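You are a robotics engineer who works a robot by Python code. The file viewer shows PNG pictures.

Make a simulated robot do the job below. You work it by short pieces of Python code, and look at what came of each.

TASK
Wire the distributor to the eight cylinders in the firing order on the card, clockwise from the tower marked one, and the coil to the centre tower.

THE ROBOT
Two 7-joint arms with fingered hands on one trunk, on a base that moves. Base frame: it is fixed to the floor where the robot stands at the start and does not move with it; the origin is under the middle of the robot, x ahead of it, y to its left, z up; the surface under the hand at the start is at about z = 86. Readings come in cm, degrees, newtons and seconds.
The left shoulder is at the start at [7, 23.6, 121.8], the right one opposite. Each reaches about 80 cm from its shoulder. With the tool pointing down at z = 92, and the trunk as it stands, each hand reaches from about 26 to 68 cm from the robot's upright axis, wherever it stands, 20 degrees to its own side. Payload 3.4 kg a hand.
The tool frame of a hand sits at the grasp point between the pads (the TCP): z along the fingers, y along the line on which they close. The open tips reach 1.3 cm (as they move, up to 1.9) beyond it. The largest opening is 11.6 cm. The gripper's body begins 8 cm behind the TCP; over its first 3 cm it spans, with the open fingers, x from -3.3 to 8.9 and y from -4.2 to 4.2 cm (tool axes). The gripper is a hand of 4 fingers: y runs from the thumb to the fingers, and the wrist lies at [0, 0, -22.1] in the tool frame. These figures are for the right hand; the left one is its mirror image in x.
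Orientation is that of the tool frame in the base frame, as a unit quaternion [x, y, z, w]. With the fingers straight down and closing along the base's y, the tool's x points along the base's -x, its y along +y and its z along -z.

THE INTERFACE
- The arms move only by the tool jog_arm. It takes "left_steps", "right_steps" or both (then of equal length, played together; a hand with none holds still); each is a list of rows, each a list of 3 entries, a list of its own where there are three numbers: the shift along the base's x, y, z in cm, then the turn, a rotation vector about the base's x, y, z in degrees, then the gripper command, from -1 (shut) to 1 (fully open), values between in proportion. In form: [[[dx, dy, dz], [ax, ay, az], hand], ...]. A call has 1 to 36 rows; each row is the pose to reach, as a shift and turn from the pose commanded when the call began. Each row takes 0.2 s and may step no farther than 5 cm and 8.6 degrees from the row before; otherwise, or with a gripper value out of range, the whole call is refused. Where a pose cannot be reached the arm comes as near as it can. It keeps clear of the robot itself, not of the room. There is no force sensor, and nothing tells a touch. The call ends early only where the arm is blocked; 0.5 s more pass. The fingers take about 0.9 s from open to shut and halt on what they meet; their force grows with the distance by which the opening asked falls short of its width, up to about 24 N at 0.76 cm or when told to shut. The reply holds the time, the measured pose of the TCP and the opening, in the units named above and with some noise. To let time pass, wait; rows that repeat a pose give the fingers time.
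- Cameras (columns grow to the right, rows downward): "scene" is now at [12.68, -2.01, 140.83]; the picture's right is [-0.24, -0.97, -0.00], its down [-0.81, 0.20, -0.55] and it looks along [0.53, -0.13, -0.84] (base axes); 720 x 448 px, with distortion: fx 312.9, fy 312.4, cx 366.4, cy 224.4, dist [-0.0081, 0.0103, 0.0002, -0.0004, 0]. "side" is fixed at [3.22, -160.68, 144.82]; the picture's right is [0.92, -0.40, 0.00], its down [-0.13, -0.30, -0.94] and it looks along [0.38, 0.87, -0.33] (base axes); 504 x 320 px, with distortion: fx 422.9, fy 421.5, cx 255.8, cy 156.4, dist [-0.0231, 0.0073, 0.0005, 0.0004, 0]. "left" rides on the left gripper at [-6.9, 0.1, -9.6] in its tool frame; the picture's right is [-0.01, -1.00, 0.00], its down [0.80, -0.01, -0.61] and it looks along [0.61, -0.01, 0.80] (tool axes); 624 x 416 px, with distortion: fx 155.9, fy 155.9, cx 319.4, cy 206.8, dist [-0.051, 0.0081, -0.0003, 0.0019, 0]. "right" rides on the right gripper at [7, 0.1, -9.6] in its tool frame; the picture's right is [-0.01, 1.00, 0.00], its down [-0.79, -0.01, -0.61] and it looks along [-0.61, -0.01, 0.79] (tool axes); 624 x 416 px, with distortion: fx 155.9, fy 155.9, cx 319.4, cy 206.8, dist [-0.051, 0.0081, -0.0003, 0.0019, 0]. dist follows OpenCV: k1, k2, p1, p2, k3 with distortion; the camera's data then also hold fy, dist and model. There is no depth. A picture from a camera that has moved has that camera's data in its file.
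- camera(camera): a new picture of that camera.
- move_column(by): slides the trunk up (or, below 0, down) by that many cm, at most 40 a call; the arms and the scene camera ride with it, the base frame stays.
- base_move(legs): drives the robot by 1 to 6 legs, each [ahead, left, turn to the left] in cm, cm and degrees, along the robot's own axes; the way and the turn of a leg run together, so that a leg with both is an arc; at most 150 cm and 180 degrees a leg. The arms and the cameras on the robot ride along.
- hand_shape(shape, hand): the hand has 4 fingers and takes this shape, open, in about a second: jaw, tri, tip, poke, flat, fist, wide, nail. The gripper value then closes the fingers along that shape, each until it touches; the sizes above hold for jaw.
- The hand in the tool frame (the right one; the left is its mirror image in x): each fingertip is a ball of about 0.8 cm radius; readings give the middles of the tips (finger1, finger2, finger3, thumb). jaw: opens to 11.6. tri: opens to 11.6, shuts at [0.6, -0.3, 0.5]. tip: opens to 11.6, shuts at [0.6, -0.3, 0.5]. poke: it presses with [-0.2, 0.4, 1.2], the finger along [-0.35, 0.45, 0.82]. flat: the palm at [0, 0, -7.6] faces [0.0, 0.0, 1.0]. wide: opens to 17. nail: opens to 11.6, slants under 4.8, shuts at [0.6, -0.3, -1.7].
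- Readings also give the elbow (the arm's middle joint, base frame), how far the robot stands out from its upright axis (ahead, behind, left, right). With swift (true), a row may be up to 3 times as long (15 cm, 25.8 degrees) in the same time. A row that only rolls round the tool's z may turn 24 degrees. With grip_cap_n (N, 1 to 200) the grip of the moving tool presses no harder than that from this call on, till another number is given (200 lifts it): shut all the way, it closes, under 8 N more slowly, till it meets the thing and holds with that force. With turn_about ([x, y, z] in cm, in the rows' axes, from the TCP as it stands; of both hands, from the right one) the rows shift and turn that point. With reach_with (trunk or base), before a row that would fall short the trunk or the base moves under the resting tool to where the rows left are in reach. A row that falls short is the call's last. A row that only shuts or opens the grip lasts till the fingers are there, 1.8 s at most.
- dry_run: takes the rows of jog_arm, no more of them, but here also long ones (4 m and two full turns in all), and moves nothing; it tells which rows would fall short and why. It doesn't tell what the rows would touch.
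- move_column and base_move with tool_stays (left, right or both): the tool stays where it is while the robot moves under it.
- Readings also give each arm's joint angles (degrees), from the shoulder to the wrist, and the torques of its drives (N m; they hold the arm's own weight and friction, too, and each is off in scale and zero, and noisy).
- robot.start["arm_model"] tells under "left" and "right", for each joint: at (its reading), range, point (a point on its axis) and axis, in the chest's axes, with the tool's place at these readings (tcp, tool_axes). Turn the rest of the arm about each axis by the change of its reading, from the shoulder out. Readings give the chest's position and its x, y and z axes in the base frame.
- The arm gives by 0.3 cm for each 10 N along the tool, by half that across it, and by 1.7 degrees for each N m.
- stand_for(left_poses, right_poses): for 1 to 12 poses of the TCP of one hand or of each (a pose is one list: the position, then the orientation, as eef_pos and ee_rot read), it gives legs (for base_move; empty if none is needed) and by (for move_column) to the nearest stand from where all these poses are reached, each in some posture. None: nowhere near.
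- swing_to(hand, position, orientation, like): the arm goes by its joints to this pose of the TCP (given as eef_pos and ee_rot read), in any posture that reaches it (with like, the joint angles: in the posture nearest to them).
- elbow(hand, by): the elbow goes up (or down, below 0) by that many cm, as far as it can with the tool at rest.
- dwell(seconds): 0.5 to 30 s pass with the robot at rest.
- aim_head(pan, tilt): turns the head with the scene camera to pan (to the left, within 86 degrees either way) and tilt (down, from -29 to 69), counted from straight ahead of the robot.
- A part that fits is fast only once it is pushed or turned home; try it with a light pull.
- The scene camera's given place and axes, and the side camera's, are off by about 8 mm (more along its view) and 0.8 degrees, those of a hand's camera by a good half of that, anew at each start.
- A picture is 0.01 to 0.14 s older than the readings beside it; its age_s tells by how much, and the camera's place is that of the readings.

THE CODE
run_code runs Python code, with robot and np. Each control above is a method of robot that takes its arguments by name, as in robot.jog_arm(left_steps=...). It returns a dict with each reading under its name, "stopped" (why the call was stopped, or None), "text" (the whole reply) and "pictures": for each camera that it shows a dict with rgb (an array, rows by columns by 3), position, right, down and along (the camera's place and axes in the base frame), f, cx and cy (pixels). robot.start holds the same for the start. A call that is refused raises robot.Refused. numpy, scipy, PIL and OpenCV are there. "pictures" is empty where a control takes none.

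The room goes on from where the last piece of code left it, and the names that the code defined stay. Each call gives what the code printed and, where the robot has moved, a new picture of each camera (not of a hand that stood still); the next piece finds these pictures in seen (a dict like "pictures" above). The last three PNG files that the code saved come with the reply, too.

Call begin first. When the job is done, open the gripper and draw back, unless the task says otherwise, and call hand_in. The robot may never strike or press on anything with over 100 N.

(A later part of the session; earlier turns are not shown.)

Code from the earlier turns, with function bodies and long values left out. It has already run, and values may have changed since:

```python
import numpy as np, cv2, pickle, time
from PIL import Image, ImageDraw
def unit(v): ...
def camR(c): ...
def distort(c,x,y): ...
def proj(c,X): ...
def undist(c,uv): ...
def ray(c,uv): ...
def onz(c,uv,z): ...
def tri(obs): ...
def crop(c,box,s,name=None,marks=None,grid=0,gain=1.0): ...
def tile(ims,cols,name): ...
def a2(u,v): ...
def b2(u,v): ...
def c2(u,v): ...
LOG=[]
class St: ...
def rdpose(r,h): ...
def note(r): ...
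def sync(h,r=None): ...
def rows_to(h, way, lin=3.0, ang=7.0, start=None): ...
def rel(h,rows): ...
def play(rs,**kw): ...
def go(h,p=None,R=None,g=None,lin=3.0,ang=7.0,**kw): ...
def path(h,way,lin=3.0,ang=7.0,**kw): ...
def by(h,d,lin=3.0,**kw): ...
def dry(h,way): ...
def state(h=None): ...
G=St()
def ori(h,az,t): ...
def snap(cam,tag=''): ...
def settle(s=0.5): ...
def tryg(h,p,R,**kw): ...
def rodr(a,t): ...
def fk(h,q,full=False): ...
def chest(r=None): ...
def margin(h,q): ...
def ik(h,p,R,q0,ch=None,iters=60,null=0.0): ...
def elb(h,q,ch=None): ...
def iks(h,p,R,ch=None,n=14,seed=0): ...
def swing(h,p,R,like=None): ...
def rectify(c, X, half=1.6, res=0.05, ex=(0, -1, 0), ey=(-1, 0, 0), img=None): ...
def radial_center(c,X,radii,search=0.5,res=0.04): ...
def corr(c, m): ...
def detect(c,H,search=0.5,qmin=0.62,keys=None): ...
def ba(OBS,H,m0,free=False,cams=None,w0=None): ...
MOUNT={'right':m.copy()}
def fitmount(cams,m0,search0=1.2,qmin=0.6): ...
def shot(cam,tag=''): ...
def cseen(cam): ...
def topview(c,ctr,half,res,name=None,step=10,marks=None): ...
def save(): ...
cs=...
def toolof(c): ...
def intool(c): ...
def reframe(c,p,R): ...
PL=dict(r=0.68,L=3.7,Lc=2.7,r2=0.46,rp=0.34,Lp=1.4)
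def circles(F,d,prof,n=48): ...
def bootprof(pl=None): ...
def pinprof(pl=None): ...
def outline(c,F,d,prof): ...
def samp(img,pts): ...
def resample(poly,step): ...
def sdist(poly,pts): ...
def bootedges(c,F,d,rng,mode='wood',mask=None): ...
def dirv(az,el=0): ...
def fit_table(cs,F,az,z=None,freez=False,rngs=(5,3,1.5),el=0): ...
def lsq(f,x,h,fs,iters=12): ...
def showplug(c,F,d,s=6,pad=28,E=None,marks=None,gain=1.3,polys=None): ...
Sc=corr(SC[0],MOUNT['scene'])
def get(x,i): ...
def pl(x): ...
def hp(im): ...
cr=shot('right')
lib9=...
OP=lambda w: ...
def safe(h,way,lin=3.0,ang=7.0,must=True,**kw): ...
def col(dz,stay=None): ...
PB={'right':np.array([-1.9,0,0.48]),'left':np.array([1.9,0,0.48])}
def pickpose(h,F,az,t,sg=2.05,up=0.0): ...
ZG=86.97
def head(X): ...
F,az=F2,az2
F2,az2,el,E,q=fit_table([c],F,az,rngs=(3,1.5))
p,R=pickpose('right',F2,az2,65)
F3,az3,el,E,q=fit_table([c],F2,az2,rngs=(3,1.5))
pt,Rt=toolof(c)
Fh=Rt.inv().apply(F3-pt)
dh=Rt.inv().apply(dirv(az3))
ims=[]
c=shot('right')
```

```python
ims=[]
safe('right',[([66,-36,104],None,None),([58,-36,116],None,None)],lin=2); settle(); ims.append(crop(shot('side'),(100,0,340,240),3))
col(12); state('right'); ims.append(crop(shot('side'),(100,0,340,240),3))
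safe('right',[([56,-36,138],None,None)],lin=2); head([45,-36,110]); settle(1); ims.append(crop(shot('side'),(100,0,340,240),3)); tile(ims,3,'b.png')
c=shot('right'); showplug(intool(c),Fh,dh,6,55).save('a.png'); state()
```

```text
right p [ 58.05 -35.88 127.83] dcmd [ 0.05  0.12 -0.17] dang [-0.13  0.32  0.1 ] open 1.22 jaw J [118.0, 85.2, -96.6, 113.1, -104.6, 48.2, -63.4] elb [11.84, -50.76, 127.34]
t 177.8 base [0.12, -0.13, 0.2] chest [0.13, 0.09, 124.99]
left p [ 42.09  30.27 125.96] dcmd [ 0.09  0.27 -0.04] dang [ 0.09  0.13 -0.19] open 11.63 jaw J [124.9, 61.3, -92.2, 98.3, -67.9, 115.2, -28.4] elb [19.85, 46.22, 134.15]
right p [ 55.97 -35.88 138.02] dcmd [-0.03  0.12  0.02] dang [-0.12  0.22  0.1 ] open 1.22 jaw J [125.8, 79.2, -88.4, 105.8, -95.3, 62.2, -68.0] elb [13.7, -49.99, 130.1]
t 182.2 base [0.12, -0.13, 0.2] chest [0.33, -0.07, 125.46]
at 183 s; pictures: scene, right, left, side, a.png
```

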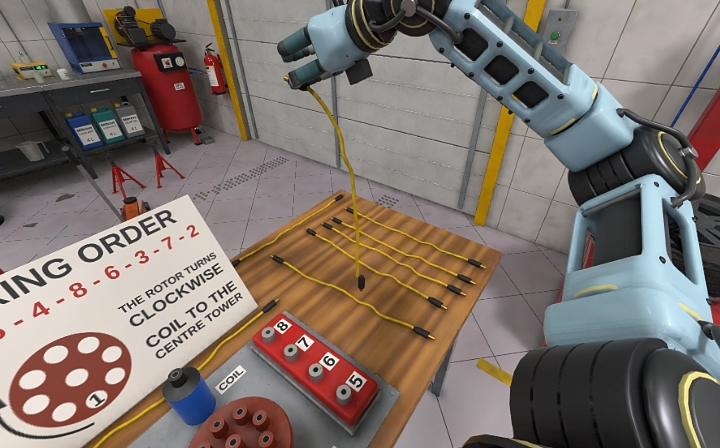

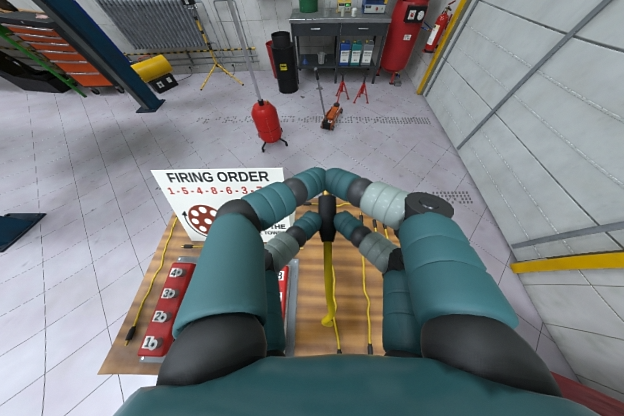

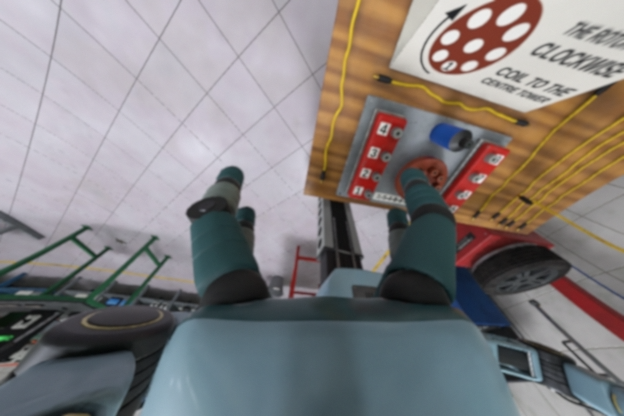

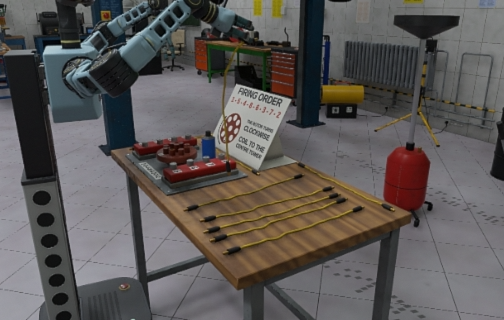

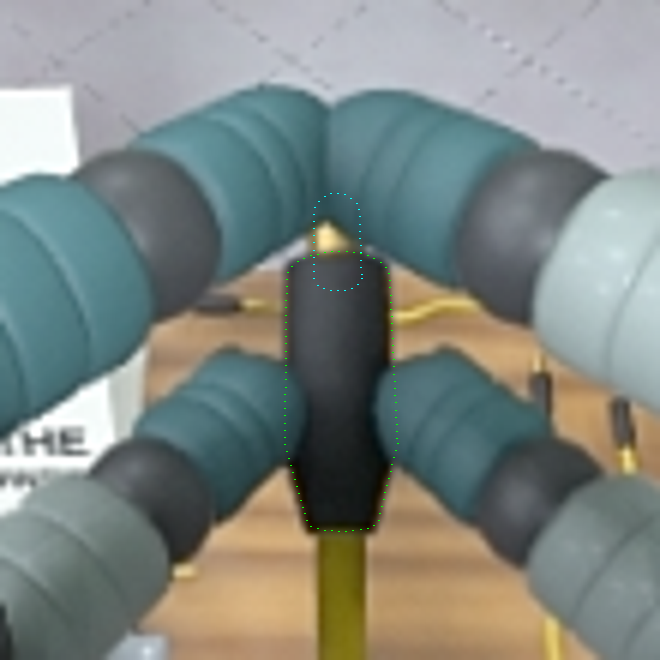

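```python
GR={'right':(Fh.copy(),dh.copy())}
safe('left',[([40,28,116],ori('left',110,-25),OP(5.0))])
col(14)
safe('right',[([48,-12,152],ori('right',-30,65),None)],lin=2,ang=5)
safe('left',[([34,12,112],ori('left',130,-25),None)])
head([42,-8,118]); settle(3); state()
cs=[shot('scene') for i in range(1)]; cl=[]
for i in range(4): cl.append(shot('left')); settle(0.5)
tile([crop(c,(220,0,420,280),2) for c in cl],4,'a.png')
```

```text
NOT REACHABLE: left hand would fall short: row 1 (row 1: joint 4 at its end (1 is at the shoulder); short by 6.2 cm and 5.0 degrees; the last pose is in reach with the trunk moved by -20.0 cm; with reach_with the robot looks for a place from which the rows are in reach)
Traceback (most recent call last):
  File "code20", line 6, in <module>
    safe('left',[([34,12,112],ori('left',130,-25),None)])
    ~~~~^^^^^^^^^^^^^^^^^^^^^^^^^^^^^^^^^^^^^^^^^^^^^^^^^
RuntimeError: not reachable
at 197 s; pictures: scene, right, left, side
```

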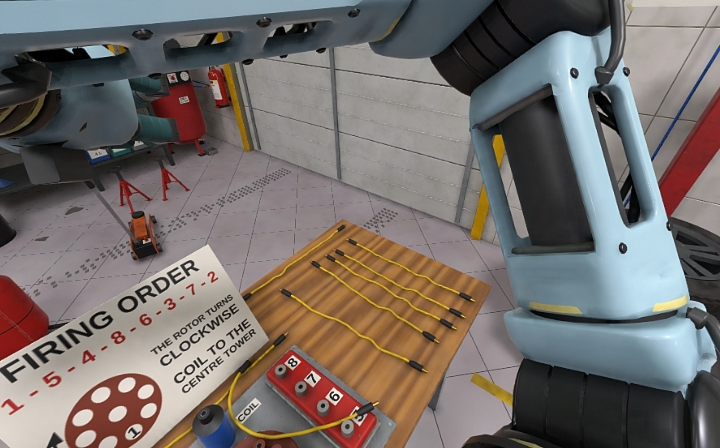

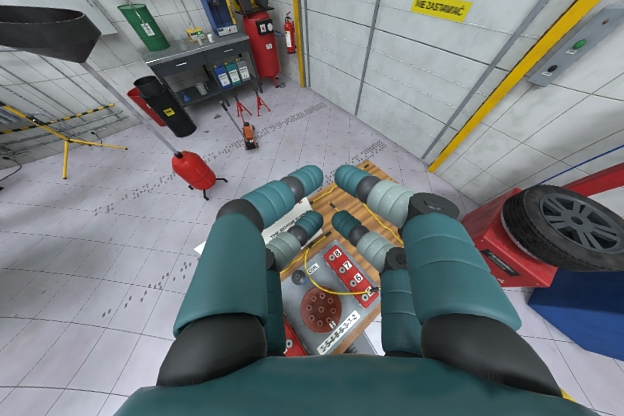

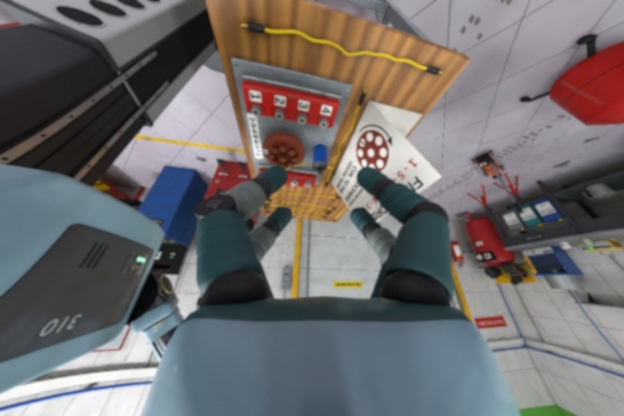

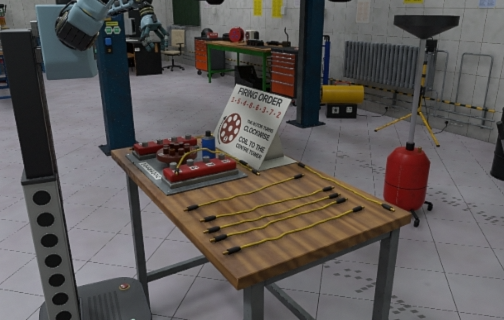

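```python
HIST=[]
def note(r):
    if 'left_eef_pos' in r:
        G.last=r; HIST.append({k:v for k,v in r.items() if k not in('pictures',)})
    if r.get('stopped'): print('STOPPED:',r['stopped'])
    return r
print(G.last['text']); print(G.grip)
safe('right',[([48,-40,135],ori('right',0,40),None)])
col(-16)
safe('left',[([40,30,114],ori('left',90,-20),None)])
head([42,-10,90]); settle(); c=shot('scene'); crop(c,(230,110,530,330),5,'a.png'); state()
```

```text
time_s: 196.7
left_eef_pos: [40.11, 28.13, 130.0]
left_ee_rot: [0.8, -0.559, 0.178, 0.124]
left_opening: 5.01
left_shape: jaw
left_fingertips: [[-1.93, 3.27, 0.48], [1.92, 3.34, 0.5], [1.9, -3.35, 0.48], [-1.9, -3.28, 0.49]]
left_joint angles: [125.1, 86.8, -105.5, 119.4, -64.1, 85.4, 55.4]
left_joint torques: [5.93, -4.27, 5.93, -0.95, 0.41, -0.43, -0.06]
left_elbow: [10.96, 50.8, 141.24]
right_eef_pos: [48.03, -11.96, 151.9]
right_ee_rot: [0.814, -0.218, 0.52, 0.141]
right_opening: 0.64
right_shape: jaw
right_fingertips: [[1.87, 1.12, 0.46], [-1.91, 1.18, 0.56], [-1.86, -1.04, 0.41], [1.93, -1.15, 0.51]]
right_joint angles: [143.9, 22.3, -100.5, 107.9, -102.7, 106.7, 10.9]
right_joint torques: [7.95, 0.69, 4.63, -3.95, -0.73, 0.08, -0.07]
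right_elbow: [22.87, -31.25, 160.48]
right joints allow a turn about the tool's z of: [160.0, -180.0]
trunk travel left (down, up): [-90.1, 3.9]
robot x, y, heading: [0.12, -0.13, 0.2]
stands out: [50.9, 26.3, 57.2, 37.2]
chest position: [0.25, 0.14, 139.39]
chest axes: [[1.0, 0.0, -0.002], [0.0, 1.0, -0.0005], [0.002, 0.0005, 1.0]]
head pan, tilt: [-44.6, 36.1]
{'left': -0.13793103448275856, 'right': -0.8879310344827587}
left p [ 39.92  30.13 114.03] dcmd [-0.08  0.13  0.03] dang [0.05 0.12 0.23] open 5.01 jaw J [116.9, 81.5, -98.4, 111.1, -62.4, 94.6, 34.1] elb [13.59, 50.38, 126.36]
right p [ 48.05 -39.89 118.86] dcmd [ 0.05  0.11 -0.14] dang [-0.   -0.13 -0.  ] open 0.65 jaw J [140.8, 94.3, -115.0, 121.0, -98.2, 78.1, -62.4] elb [8.34, -51.13, 123.01]
t 204.8 base [0.12, -0.13, 0.2] chest [0.2, -0.04, 123.57]
at 205 s; pictures: scene, right, left, side, a.png
```

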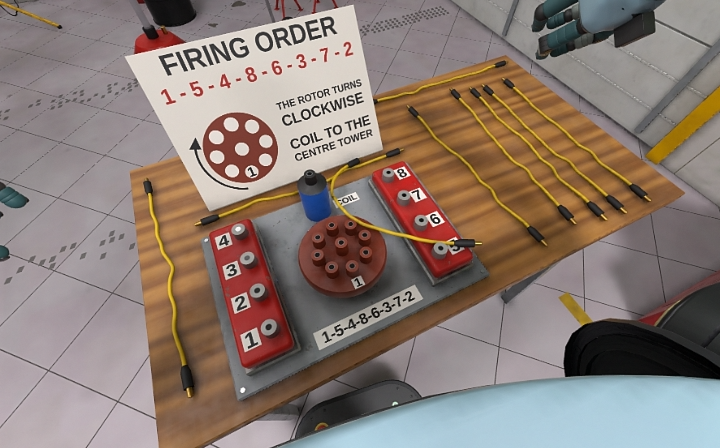

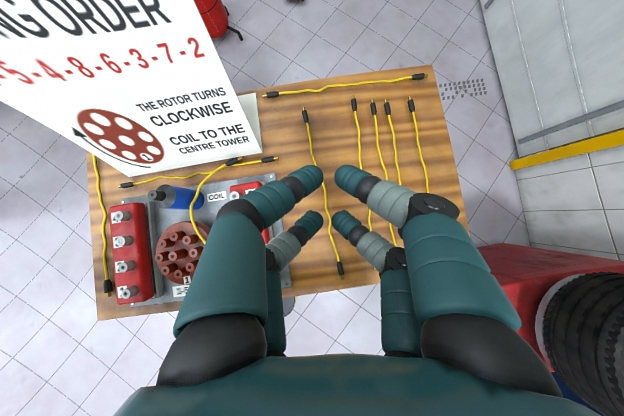

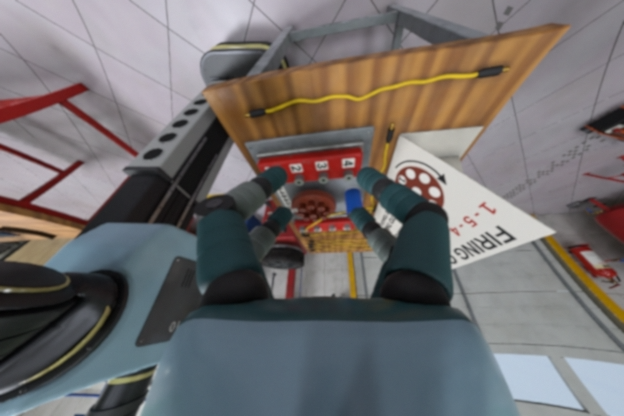

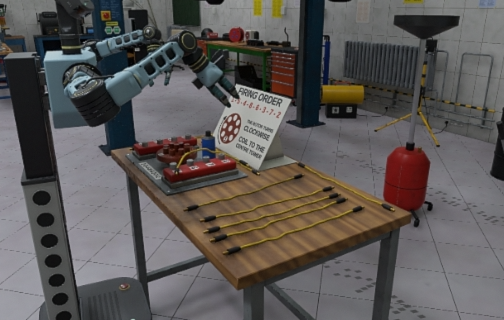

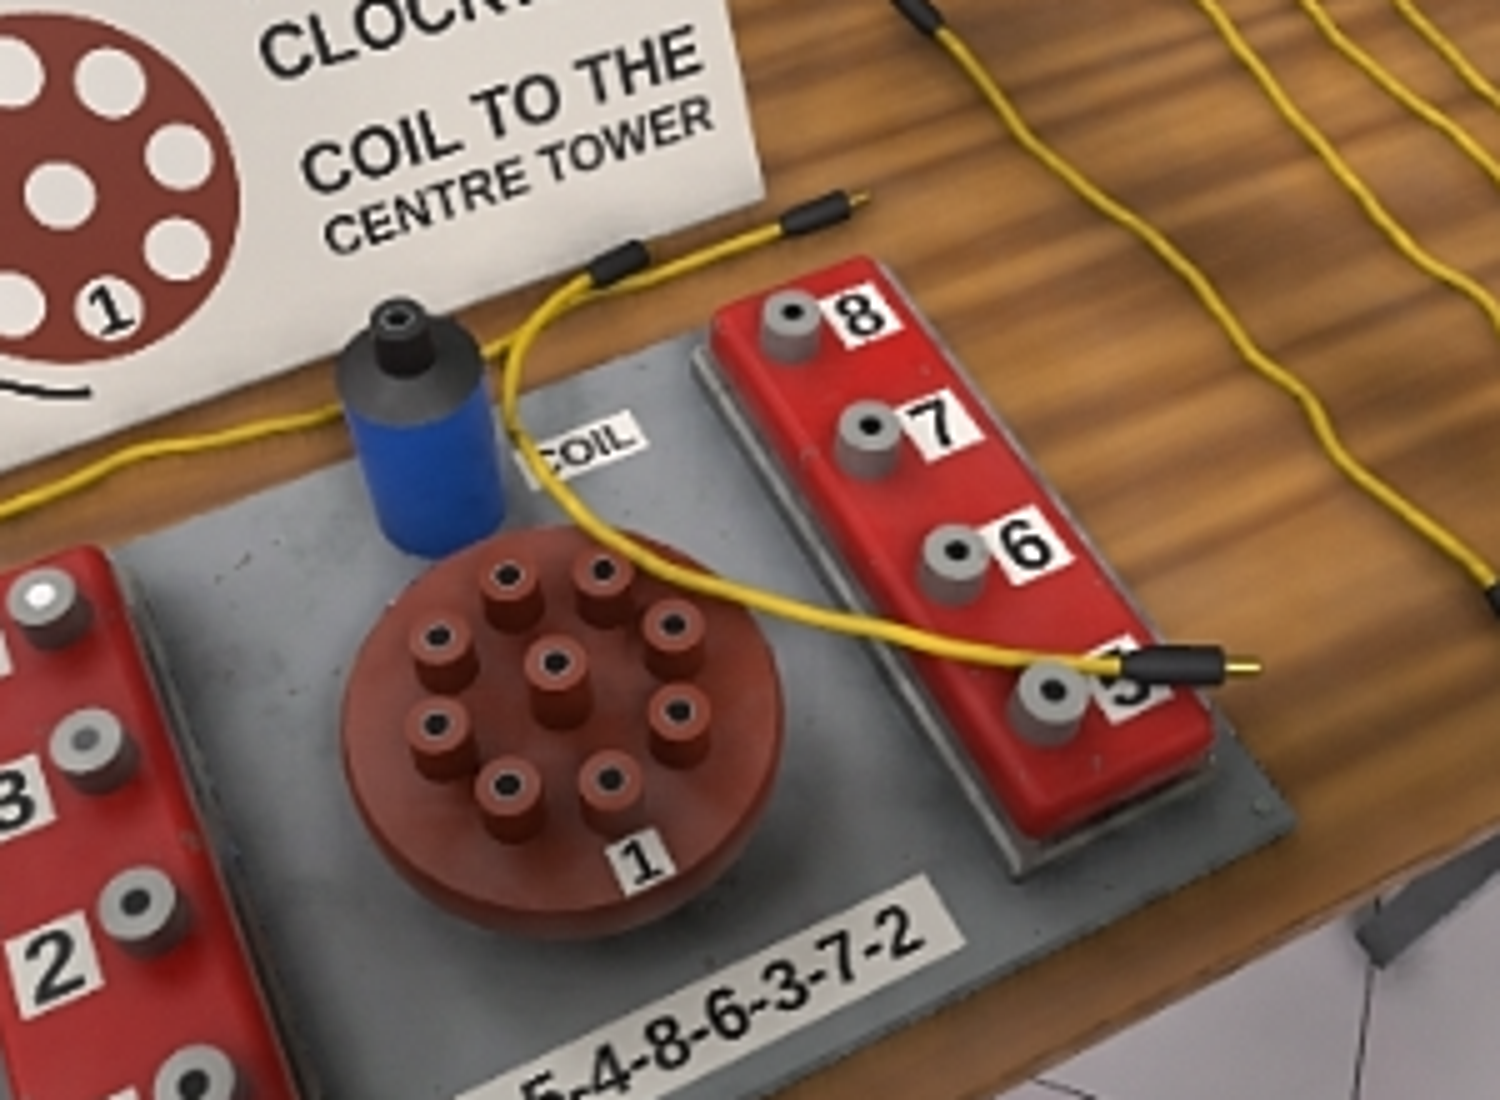

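```python
lib10=r'''
def hdir(pitch,roll):
    # direction in the tool frame: pitch from +z toward +x, roll toward +y
    a,b=np.radians(pitch),np.radians(roll); return np.array([np.sin(a)*np.cos(b),np.sin(b),np.cos(a)*np.cos(b)])
def hang(d): return np.degrees(np.arctan2(d[0],d[2])),np.degrees(np.arcsin(d[1]))
def edges2(c,F,d,rng,thr=12,mask=None):
    img=c['rgb'].astype(np.float32); p,n=resample(outline(c,F,d,bootprof()),1.0)
    ts=np.arange(-rng-1.75,rng+1.76,0.25); pr=samp(img,p[:,None]+ts[None,:,None]*n[:,None])
    f=pr[...,0]*0.6+pr[...,1]*0.4
    g=(f[:,4:]-f[:,:-4]); tg=ts[2:-2]; out=[]; hh,ww=img.shape[:2]
    for i in range(len(p)):
        gi=g[i]*(np.abs(tg)<=rng); j=gi.argmax()
        if gi[j]<thr or abs(tg[j])>=rng-0.01: continue
        ins=pr[i,max(0,j+2-6)]; outs=pr[i,min(len(ts)-1,j+2+6)]
        if ins.max()>130 or ins[0]-ins[2]>32 or ins[1]-ins[0]>14: continue
        if outs[1]-outs[0]>12 and outs[2]-outs[0]>12: continue     # teal finger
        if outs[1]-outs[2]>45 and outs[1]>0.8*outs[0]: continue   # yellow
        w=np.maximum(g[i,j-3:j+4]-0.4*g[i,j],0); q=p[i]+n[i]*(w@tg[j-3:j+4])/w.sum()
        if not(2<q[0]<ww-2 and 2<q[1]<hh-2): continue
        out.append(q)
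    return np.array(out).reshape(-1,2)
def fit_hand(cs,F,d,rngs=(3,2,1.5),wp=(0.3,0.02),pinch=None,wpin=0):
    x=np.r_[F,hang(d)]; x0=x.copy(); get=lambda x:(x[:3],hdir(x[3],x[4]))
    for rng in rngs:
        E=[edges2(c,*get(x),rng) for c in cs]
        def f(x):
            ex=[(x[:3]-x0[:3])*wp[0],(x[3:]-x0[3:])*wp[1]]
            if pinch is not None: ex.append([offs(*get(x),pinch)[0]*wpin])
            return np.concatenate([sdist(outline(c,*get(x),bootprof()),e) for c,e in zip(cs,E) if len(e)]+ex)
        x=lsq(f,x,[.01,.01,.01,.2,.2],0.5)
    r=f(x); F,d=get(x)
    return F,d,E,([len(e) for e in E],round(float(np.median(np.abs(r))),2))
def offs(F,d,pb):
    # offset of the plug axis from the pinch line (toward the camera side +), position of the pinch behind the boot front, y offset
    dd=unit([d[0],0,d[2]]); n=np.array([dd[2],0,-dd[0]])*(-np.sign(pb[0])); v=F-pb; s=v@dd/(d@dd)
    return float(v@n),float(s),float((F-s*d)[1])
def rep(h,F,d): 
    o=offs(F,d,PB[h]); a=hang(d); return 'off %.2f s %.2f y %.2f pitch %.1f roll %.1f tip %s'%(*o,*a,F+PL['Lp']*d)
'''
open('lib10.py','w').write(lib10); exec(lib10)
rs=[c for c in LOG if c['cam']=='right'][-4:]
ims=[]
for c in rs:
    ct=intool(corr(c,MOUNT['right'])); F,d,E,q=fit_hand([ct],Fh,dh); print(c['rd']['time_s'],rep('right',F,d),q); ims.append(showplug(ct,F,d,6,35,E=E[0]))
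tile(ims,4,'a.png')
```

```text
166.9 off -0.26 s 2.07 y -0.00 pitch 25.5 roll 0.2 tip [-0.66  0.01  3.68] ([84], 0.05)
168.9 off -0.42 s 2.20 y -0.01 pitch 23.2 roll 0.3 tip [-0.89  0.01  3.9 ] ([53], 0.09)
171.1 off -0.15 s 1.96 y -0.02 pitch 26.6 roll -0.2 tip [-0.55 -0.03  3.51] ([74], 0.08)
182.2 off -0.24 s 1.98 y -0.02 pitch 36.2 roll 0.0 tip [-0.12 -0.02  3.31] ([68], 0.07)
at 205 s; pictures: a.png
```

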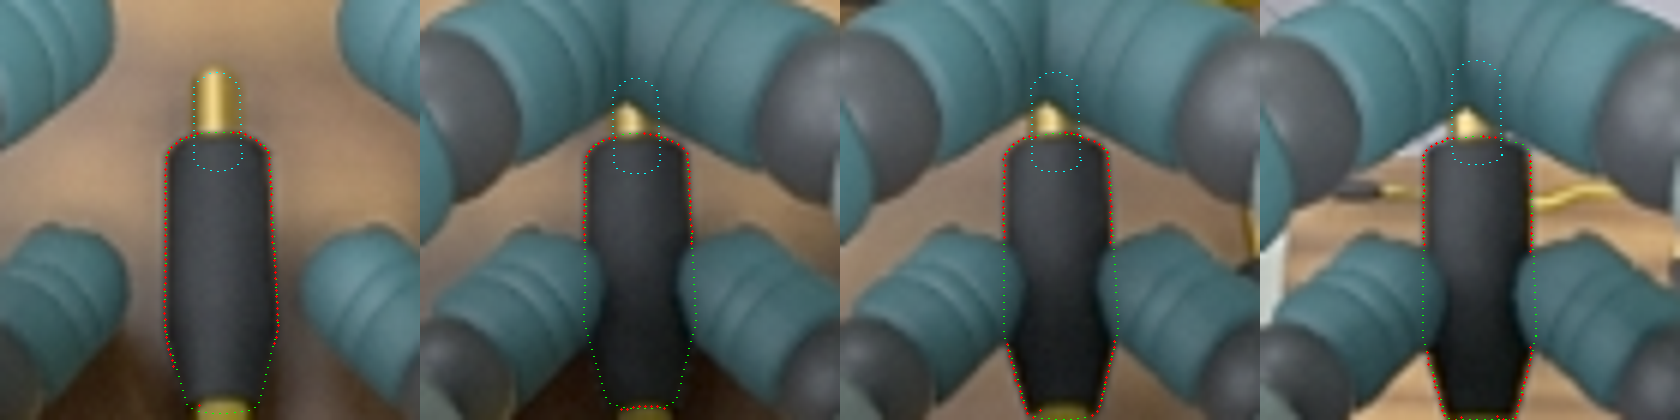

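```python
c=cseen('right'); F,az,el,E,q=fit_table([c],[77.6,-34.7],12,rngs=(3,2,1.5)); print(F,az,q)
go('right',g=OP(2.6))
safe('right',[([58,-38,108],ori('right',az,60),None)]); col(-9,'both')
p,R=pickpose('right',F,az,65,up=3); safe('right',[(p+[-3,0,5],R,None),(p,R,None)],lin=2); settle()
c=shot('right'); F,az,el,E,q=fit_table([c],F,az); print(F,az,q)
ZG=86.72
p,R=pickpose('right',F,az,65); go('right',p,R,lin=0.7); settle(); state('right'); print(G.last['right_fingertips'],G.last['right_joint torques'])
c=shot('right'); pt,Rt=toolof(c); print(pt-p)
Fh,dh,E,q=fit_hand([intool(c)],Rt.inv().apply(F-pt),Rt.inv().apply(dirv(az))); print(rep('right',Fh,dh),q, '| table-based',rep('right',Rt.inv().apply(F-pt),Rt.inv().apply(dirv(az))))
ims=[showplug(intool(c),Fh,dh,5,35,E=E[0])]
go('right',g=-1); settle()
def watch(h,n,dt,Fh,dh,every=1):
    for i in range(n):
        c=intool(shot(h)); Fh,dh,E,q=fit_hand([c],Fh,dh,rngs=(2.5,1.5)); r=G.last
        print(r['time_s'],rep(h,Fh,dh),q,r[h+'_opening'],np.array(r[h+'_fingertips'])[1:3].ravel())
        if i%every==0: ims.append(showplug(c,Fh,dh,5,35,E=E[0]))
        if r[h+'_opening']<0.7: break
        if i<n-1: settle(dt)
    return Fh,dh
Fh,dh=watch('right',1,0,Fh,dh)
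by('right',[-0.5,0,3],lin=1)
Fh,dh=watch('right',12,5,Fh,dh,2)
tile(ims,4,'a.png')
```

```text
[ 77.55 -34.53  86.85] 13.193995947576362 (30, 0.06)
[ 77.42 -34.61  86.85] 12.790467539828127 (72, 0.07)
right p [ 75.8  -35.02  88.71] dcmd [ 0.02 -0.04  0.07] dang [ 0.1  -0.16  0.33] open 2.63 jaw J [70.5, 46.0, -87.3, 54.9, -70.1, 8.5, -115.9] elb [26.84, -41.32, 107.15]
t 216.1 base [0.12, -0.13, 0.2] chest [0.25, 0.03, 114.06]
[[1.98, 2.08, 0.48], [-1.97, 2.15, 0.51], [-1.92, -2.12, 0.52], [1.86, -2.09, 0.41]] [11.2, 1.97, 4.9, 0.34, 0.04, -0.16, -0.08]
[0.09 0.11 0.14]
off 0.08 s 1.94 y -0.00 pitch 22.3 roll -0.0 tip [-0.58 -0.01  3.49] ([83], 0.08) | table-based off -0.01 s 1.94 y 0.09 pitch 24.9 roll 0.2 tip [-0.52  0.1   3.46]
218.7 off 0.14 s 1.95 y 0.08 pitch 16.0 roll -0.3 tip [-0.85  0.06  3.62] ([48], 0.09) 0.35 [-1.87  1.29  0.64 -1.89 -1.16  0.34]
219.9 off 0.12 s 1.87 y 0.07 pitch 23.4 roll -0.5 tip [-0.51  0.04  3.39] ([74], 0.07) 0.35 [-1.87  1.29  0.64 -1.89 -1.16  0.34]
at 220 s; pictures: scene, right, side, a.png
```

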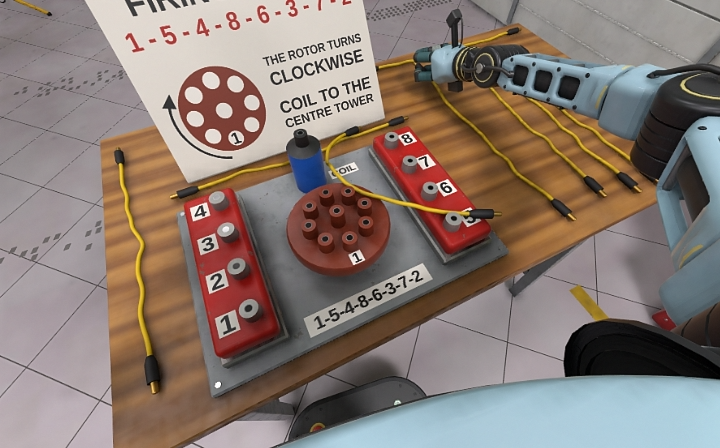

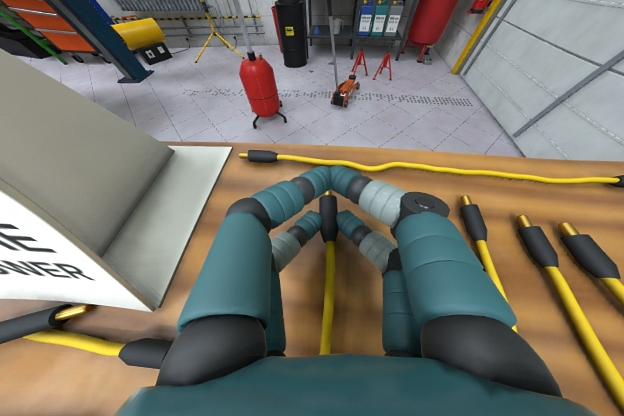

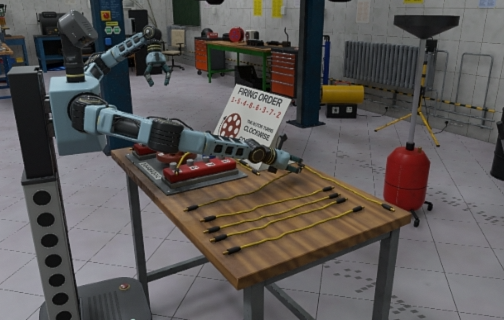

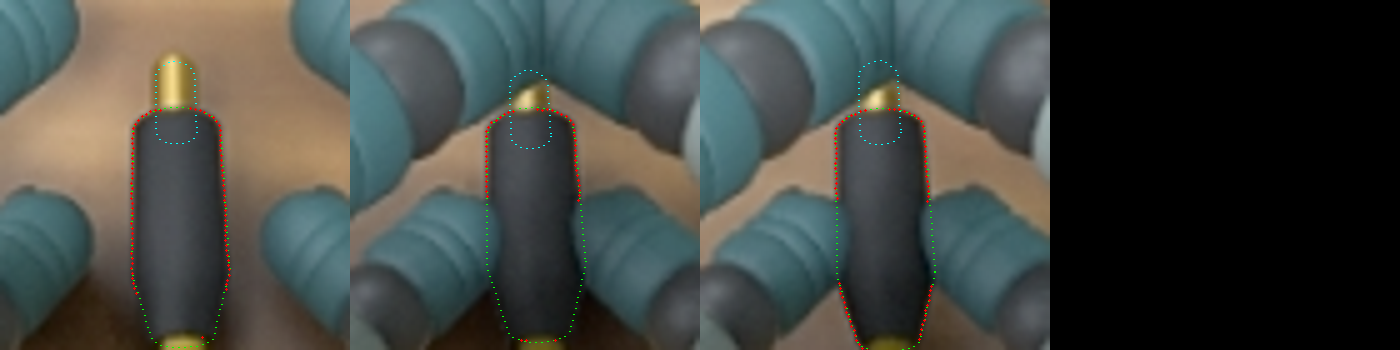

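```python
def gapB(h,r=None):
    t=np.array((r or G.last)[h+'_fingertips']); return t[1,1]-t[2,1]
def watch(h,n,dt,Fh,dh,every=1):
    for i in range(n):
        c=intool(shot(h)); Fh,dh,E,q=fit_hand([c],Fh,dh,rngs=(2.5,1.5)); r=G.last
        print(r['time_s'],rep(h,Fh,dh),q,r[h+'_opening'],np.array(r[h+'_fingertips'])[1:3].ravel())
        if i%every==0: ims.append(showplug(c,Fh,dh,5,35,E=E[0]))
        if gapB(h)<1.7: break
        if i<n-1: settle(dt)
    return Fh,dh
ims=[]
Fh,dh=watch('right',13,5,Fh,dh,4)
tile(ims,4,'a.png')
```

```text
219.9 off 0.14 s 1.87 y 0.07 pitch 23.0 roll -0.5 tip [-0.52  0.04  3.39] ([74], 0.08) 0.35 [-1.87  1.29  0.64 -1.89 -1.16  0.34]
224.9 off 0.07 s 1.89 y 0.07 pitch 25.3 roll -0.6 tip [-0.46  0.04  3.38] ([74], 0.07) 0.35 [-1.87  1.29  0.64 -1.89 -1.16  0.34]
229.9 off 0.13 s 1.87 y 0.07 pitch 23.3 roll -0.5 tip [-0.51  0.04  3.39] ([74], 0.08) 0.35 [-1.87  1.29  0.64 -1.89 -1.16  0.34]
234.9 off 0.06 s 1.89 y 0.07 pitch 25.5 roll -0.7 tip [-0.45  0.03  3.38] ([73], 0.07) 0.35 [-1.87  1.29  0.64 -1.89 -1.16  0.34]
239.9 off 0.06 s 1.89 y 0.07 pitch 25.3 roll -0.6 tip [-0.46  0.04  3.39] ([76], 0.07) 0.35 [-1.87  1.29  0.64 -1.89 -1.16  0.34]
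244.9 off 0.12 s 1.87 y 0.07 pitch 23.5 roll -0.6 tip [-0.5   0.04  3.39] ([75], 0.08) 0.35 [-1.87  1.29  0.64 -1.89 -1.16  0.34]
249.9 off 0.12 s 1.87 y 0.07 pitch 23.5 roll -0.5 tip [-0.5   0.04  3.39] ([74], 0.08) 0.35 [-1.87  1.29  0.64 -1.89 -1.16  0.34]
254.9 off 0.13 s 1.87 y 0.07 pitch 23.5 roll -0.5 tip [-0.5   0.04  3.38] ([73], 0.09) 0.35 [-1.87  1.29  0.64 -1.89 -1.16  0.34]
259.9 off 0.10 s 1.88 y 0.07 pitch 23.9 roll -0.6 tip [-0.5   0.04  3.39] ([75], 0.09) 0.35 [-1.87  1.29  0.64 -1.89 -1.16  0.34]
264.9 off 0.06 s 1.90 y 0.07 pitch 25.5 roll -0.6 tip [-0.45  0.04  3.38] ([72], 0.07) 0.35 [-1.87  1.29  0.64 -1.89 -1.16  0.34]
269.9 off 0.05 s 1.89 y 0.07 pitch 26.2 roll -0.7 tip [-0.42  0.03  3.37] ([75], 0.08) 0.35 [-1.87  1.29  0.64 -1.89 -1.16  0.34]
274.9 off 0.07 s 1.89 y 0.07 pitch 25.3 roll -0.6 tip [-0.45  0.04  3.38] ([73], 0.08) 0.35 [-1.87  1.29  0.64 -1.89 -1.16  0.34]
279.9 off 0.08 s 1.89 y 0.07 pitch 25.2 roll -0.6 tip [-0.45  0.04  3.38] ([72], 0.06) 0.35 [-1.87  1.29  0.64 -1.89 -1.16  0.34]
at 280 s; pictures: scene, side, a.png
```

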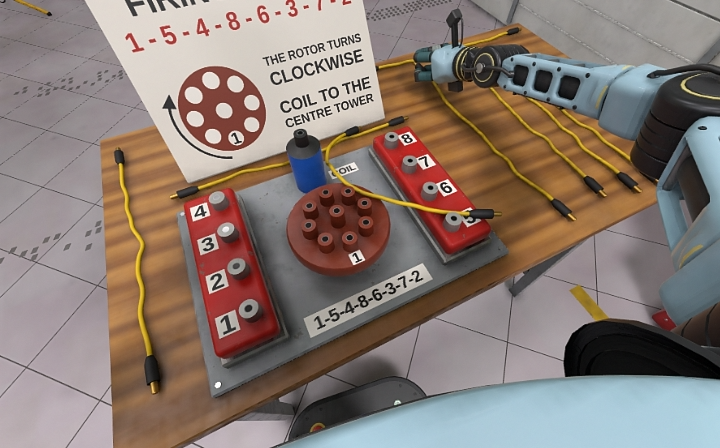

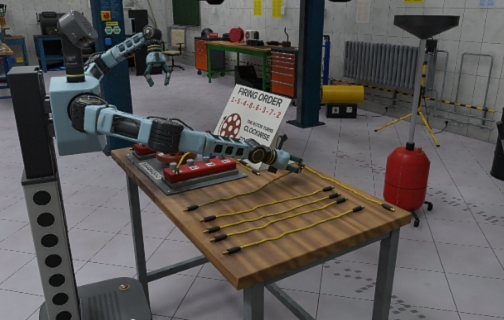

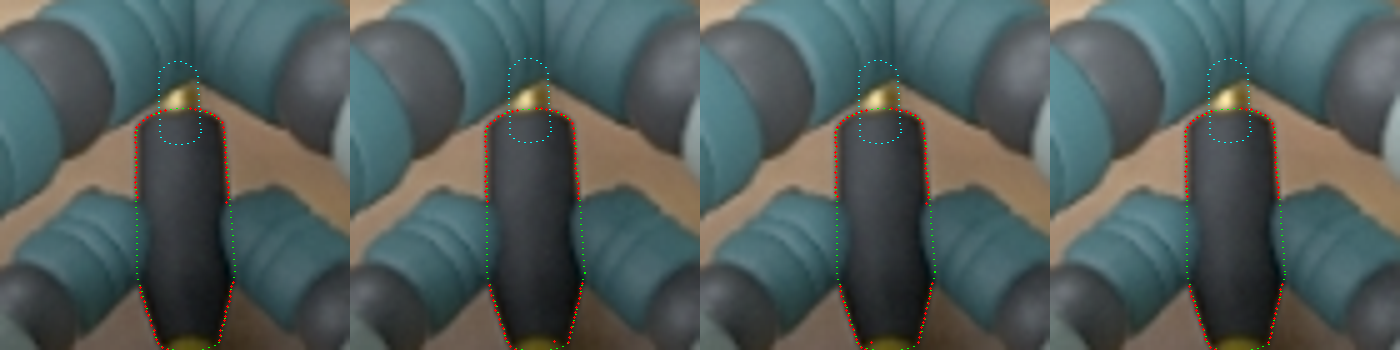

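```python
ims=[]
safe('right',[([70,-38,98],None,None)],lin=1.5); settle(); Fh,dh=watch('right',2,3,Fh,dh,2)
safe('right',[([62,-39,110],None,None)],lin=1.5); settle(); Fh,dh=watch('right',2,3,Fh,dh,2)
safe('right',[([56,-40,118],None,None)],lin=1.5); col(10); settle(); Fh,dh=watch('right',2,3,Fh,dh,2)
safe('right',[([54,-40,135],None,None)],lin=1.5); head([45,-38,110]); settle(); Fh,dh=watch('right',6,4,Fh,dh,5)
tile(ims,5,'a.png')
```

```text
282.0 off 0.07 s 1.90 y 0.07 pitch 25.7 roll -0.7 tip [-0.43  0.03  3.38] ([77], 0.07) 0.35 [-1.87  1.29  0.64 -1.89 -1.16  0.34]
285.0 off 0.07 s 1.90 y 0.07 pitch 25.4 roll -0.7 tip [-0.44  0.03  3.38] ([76], 0.05) 0.35 [-1.87  1.29  0.64 -1.89 -1.16  0.34]
288.1 off 0.11 s 1.89 y 0.07 pitch 25.1 roll -0.6 tip [-0.42  0.03  3.36] ([76], 0.06) 0.35 [-1.87  1.29  0.64 -1.89 -1.16  0.34]
291.4 off 0.12 s 1.89 y 0.07 pitch 25.0 roll -0.6 tip [-0.43  0.03  3.37] ([78], 0.07) 0.35 [-1.87  1.29  0.64 -1.89 -1.16  0.34]
295.6 off 0.10 s 1.90 y 0.07 pitch 26.2 roll -0.7 tip [-0.38  0.03  3.35] ([70], 0.07) 0.35 [-1.87  1.29  0.64 -1.89 -1.16  0.34]
298.8 off 0.10 s 1.90 y 0.07 pitch 25.9 roll -0.6 tip [-0.39  0.03  3.36] ([70], 0.06) 0.35 [-1.87  1.29  0.64 -1.89 -1.16  0.34]
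302.4 off 0.13 s 1.89 y 0.07 pitch 26.7 roll -0.6 tip [-0.33  0.03  3.32] ([73], 0.09) 0.35 [-1.87  1.29  0.64 -1.89 -1.16  0.34]
306.6 off 0.14 s 1.89 y 0.07 pitch 25.7 roll -0.6 tip [-0.37  0.04  3.34] ([71], 0.07) 0.35 [-1.87  1.29  0.64 -1.89 -1.16  0.34]
310.9 off 0.11 s 1.90 y 0.07 pitch 26.5 roll -0.6 tip [-0.35  0.04  3.34] ([75], 0.09) 0.35 [-1.87  1.29  0.64 -1.89 -1.16  0.34]
314.9 off 0.13 s 1.90 y 0.07 pitch 25.6 roll -0.6 tip [-0.38  0.04  3.36] ([71], 0.06) 0.35 [-1.87  1.29  0.64 -1.89 -1.16  0.34]
318.9 off 0.10 s 1.91 y 0.07 pitch 27.0 roll -0.6 tip [-0.33  0.03  3.34] ([72], 0.08) 0.35 [-1.87  1.29  0.64 -1.89 -1.16  0.34]
322.9 off 0.09 s 1.91 y 0.07 pitch 27.1 roll -0.6 tip [-0.33  0.03  3.34] ([70], 0.06) 0.35 [-1.87  1.29  0.64 -1.89 -1.16  0.34]
at 323 s; pictures: scene, right, left, side, a.png
```

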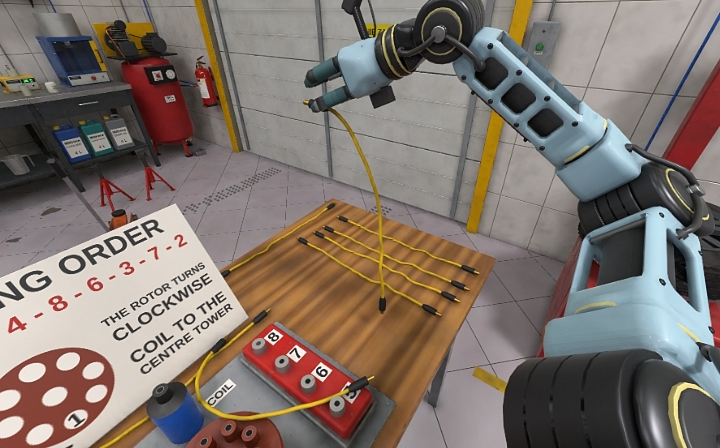

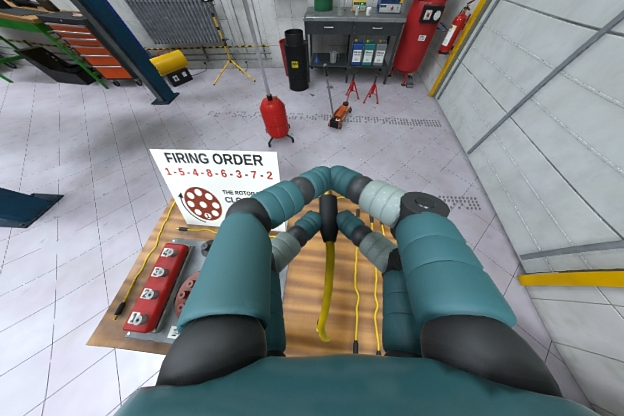

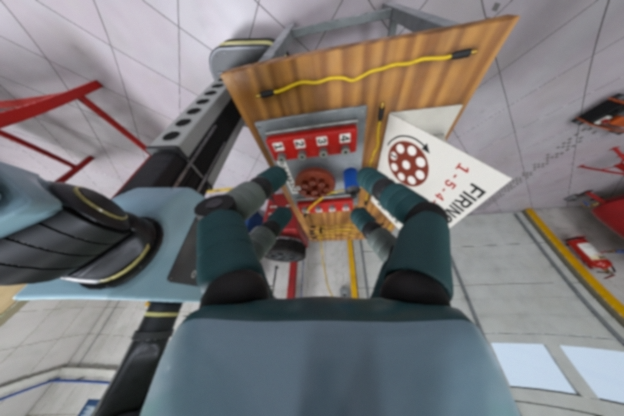

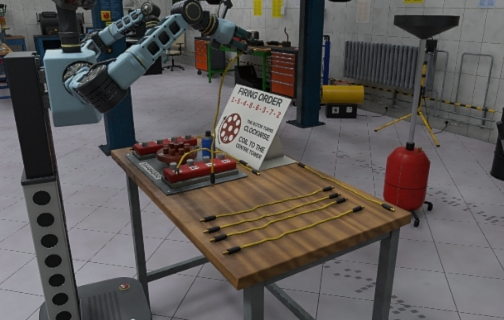

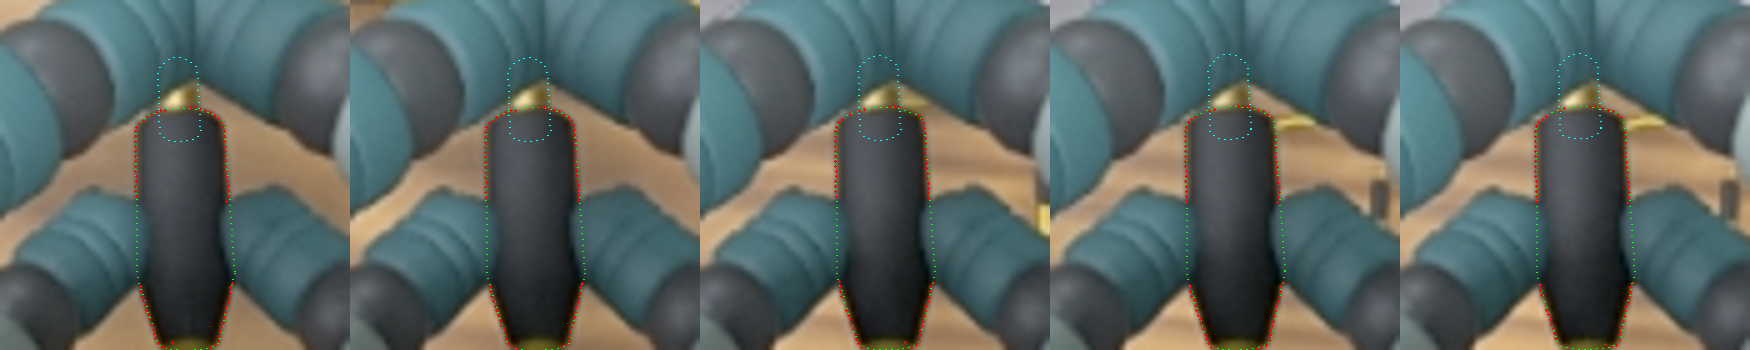

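```python
safe('right',[([44,-43,133],ori('right',8,65),None)],lin=1,ang=4); settle(2)
safe('right',[([46,-43,126],None,None),([52,-43,120],None,None)],lin=1); settle(); a=Image.fromarray(shot('scene')['rgb'])
col(-10)
safe('right',[([62,-42,104],None,None),([70,-41,96],None,None)],lin=1); settle(); b=Image.fromarray(shot('scene')['rgb'])
tile([a,b],2,'a.png')
```

```text
at 340 s; pictures: scene, right, left, side, a.png
```

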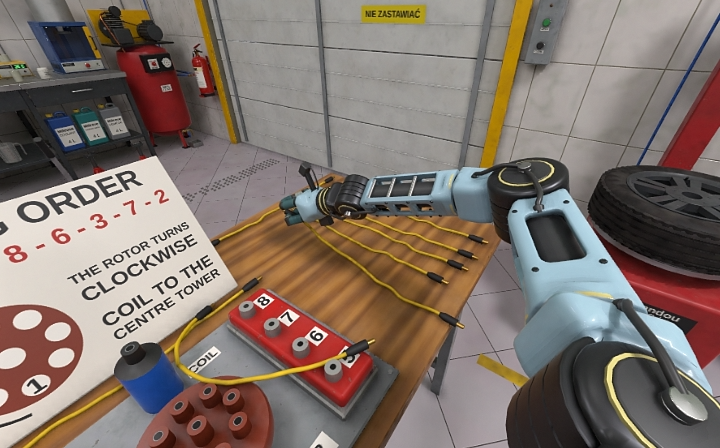

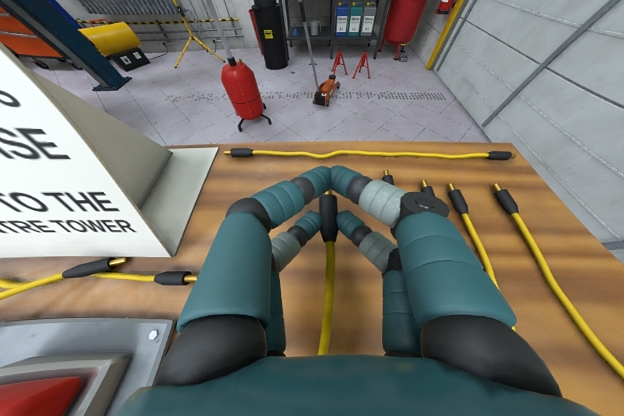

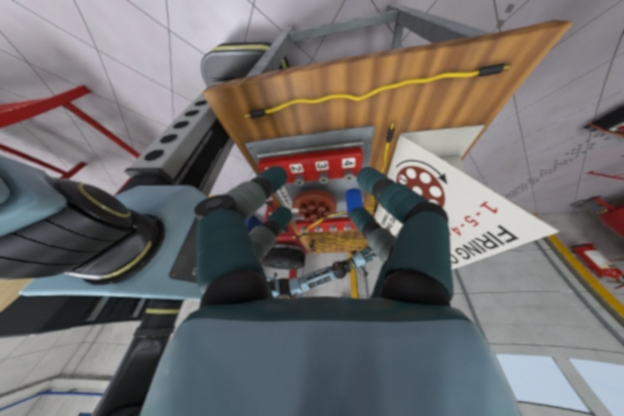

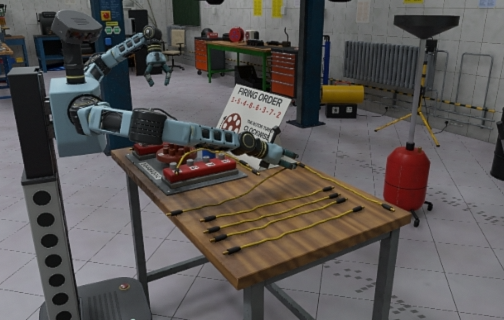

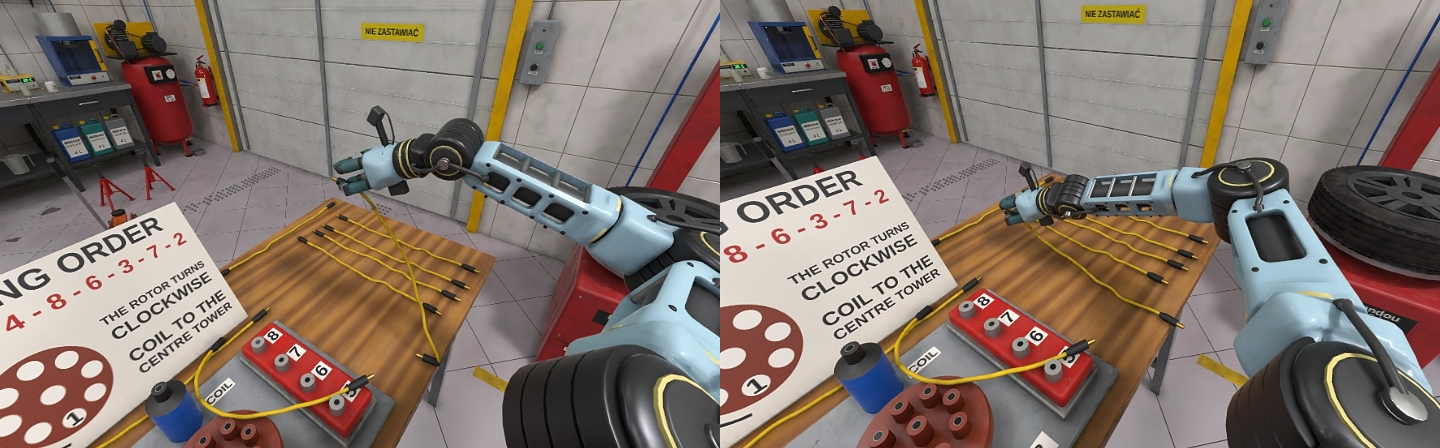

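```python
p,R=pickpose('right',[77,-40.5,0],8,65,up=0.15)
safe('right',[(p+[0,0,2],R,None),(p,R,None)],lin=1)
go('right',g=OP(3.0)); safe('right',[(p+[-2,0,6],None,None),([55,-40,108],ori('right',0,30),None)],lin=2)
col(6,'both')
head([38,-15,92])
safe('right',[([38,-36,104],ori('right',-50,-10),OP(6))]); settle(); c1=shot('right'); cs=shot('scene')
safe('right',[([40,-32,102],ori('right',-10,0),OP(6))]); settle(); c2=shot('right')
X0=np.array([33,-25,94.5])
for c in(c1,c2,cs): print(proj(c,X0))
tile([crop(c,(*(proj(c,X0)-45),*(proj(c,X0)+45)),6,grid=10) for c in (c1,c2,cs)],3,'a.png')
```

```text
OFF right pos [ 71.61 -40.57  95.87] want [ 55. -40. 108.] ang 32.8
time_s: 345.1
left_eef_pos: [40.12, 30.23, 113.98]
left_ee_rot: [-0.696, 0.697, -0.121, -0.123]
left_opening: 5.01
left_shape: jaw
left_fingertips: [[-1.93, 3.27, 0.48], [1.92, 3.34, 0.5], [1.9, -3.35, 0.48], [-1.9, -3.28, 0.49]]
left_joint angles: [127.2, 72.8, -94.8, 99.8, -54.8, 106.8, 37.6]
left_joint torques: [7.82, -4.48, 6.04, -0.56, 0.39, -0.36, 0.0]
left_elbow: [15.86, 48.78, 119.79]
right_eef_pos: [71.61, -40.57, 95.87]
right_ee_rot: [0.855, 0.054, 0.514, -0.032]
right_opening: 3.07
right_shape: jaw
right_fingertips: [[1.94, 2.31, 0.5], [-1.92, 2.4, 0.52], [-1.9, -2.36, 0.47], [1.81,
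Traceback (most recent call last):
  File "code27", line 4, in <module>
    go('right',g=OP(3.0)); safe('right',[(p+[-2,0,6],None,None),([55,-40,108],ori('right',0,30),None)],lin=2)
                           ~~~~^^^^^^^^^^^^^^^^^^^^^^^^^^^^^^^^^^^^^^^^^^^^^^^^^^^^^^^^^^^^^^^^^^^^^^^^^^^^^^
RuntimeError: move fell short
at 345 s; pictures: scene, right, side
```

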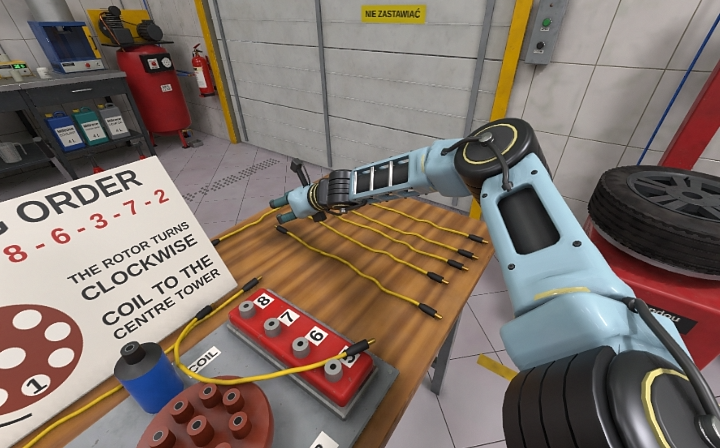

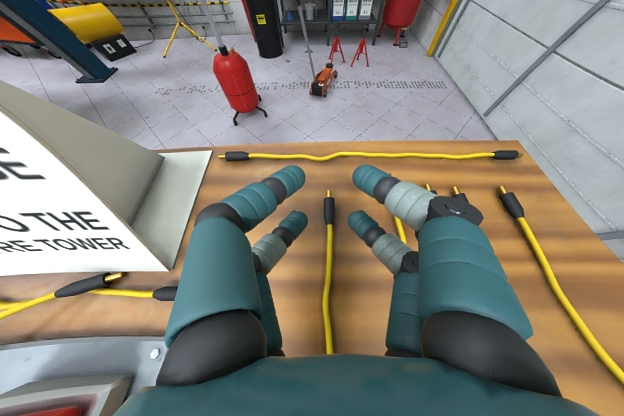

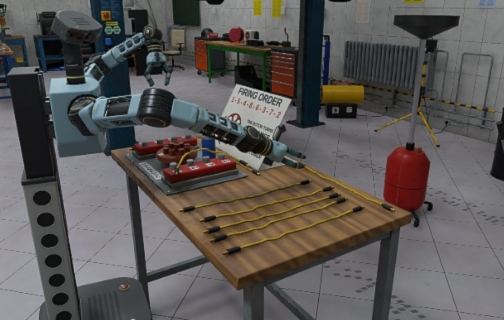

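```python
print(G.last['text'][560:])
for r in HIST[-6:]: print(r['time_s'],r['right_joint angles'])
```

```text
2.4, 0.52], [-1.9, -2.36, 0.47], [1.81, -2.31, 0.42]]
right_joint angles: [115.7, 52.1, -145.6, 74.4, -116.2, 0.8, -36.5]
right_joint torques: [12.73, -3.51, 5.58, -2.22, 0.02, -0.49, -0.03]
right_elbow: [24.07, -44.28, 119.28]
right hand out of reach, approached as far as the arm can: row 6 (row 6: joint 3 at its end (1 is at the shoulder); short by 1.6 cm and 3.0 degrees)
right joints allow a turn about the tool's z of: [360.0, -180.0]
trunk travel left (down, up): [-64.2, 29.8]
robot x, y, heading: [0.12, -0.13, 0.2]
stands out: [74.6, 26.3, 55.2, 51.5]
chest position: [0.24, -0.08, 113.52]
chest axes: [[1.0, 0.0, -0.0028], [0.0, 1.0, 0.0001], [0.0028, -0.0001, 1.0]]
head pan, tilt: [-46.1, 34.3]
333.9 [122.7, 106.1, -106.2, 120.1, -99.3, 43.2, -80.2]
339.3 [100.0, 64.6, -118.7, 79.4, -111.6, 7.7, -58.9]
339.8 [99.9, 64.6, -118.5, 79.4, -111.8, 7.8, -58.8]
342.3 [93.6, 43.0, -135.7, 52.7, -110.0, -9.6, -42.3]
343.4 [93.6, 43.0, -135.6, 52.7, -109.9, -9.5, -42.4]
345.1 [115.7, 52.1, -145.6, 74.4, -116.2, 0.8, -36.5]
at 345 s; pictures: none, as the robot has not moved
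```

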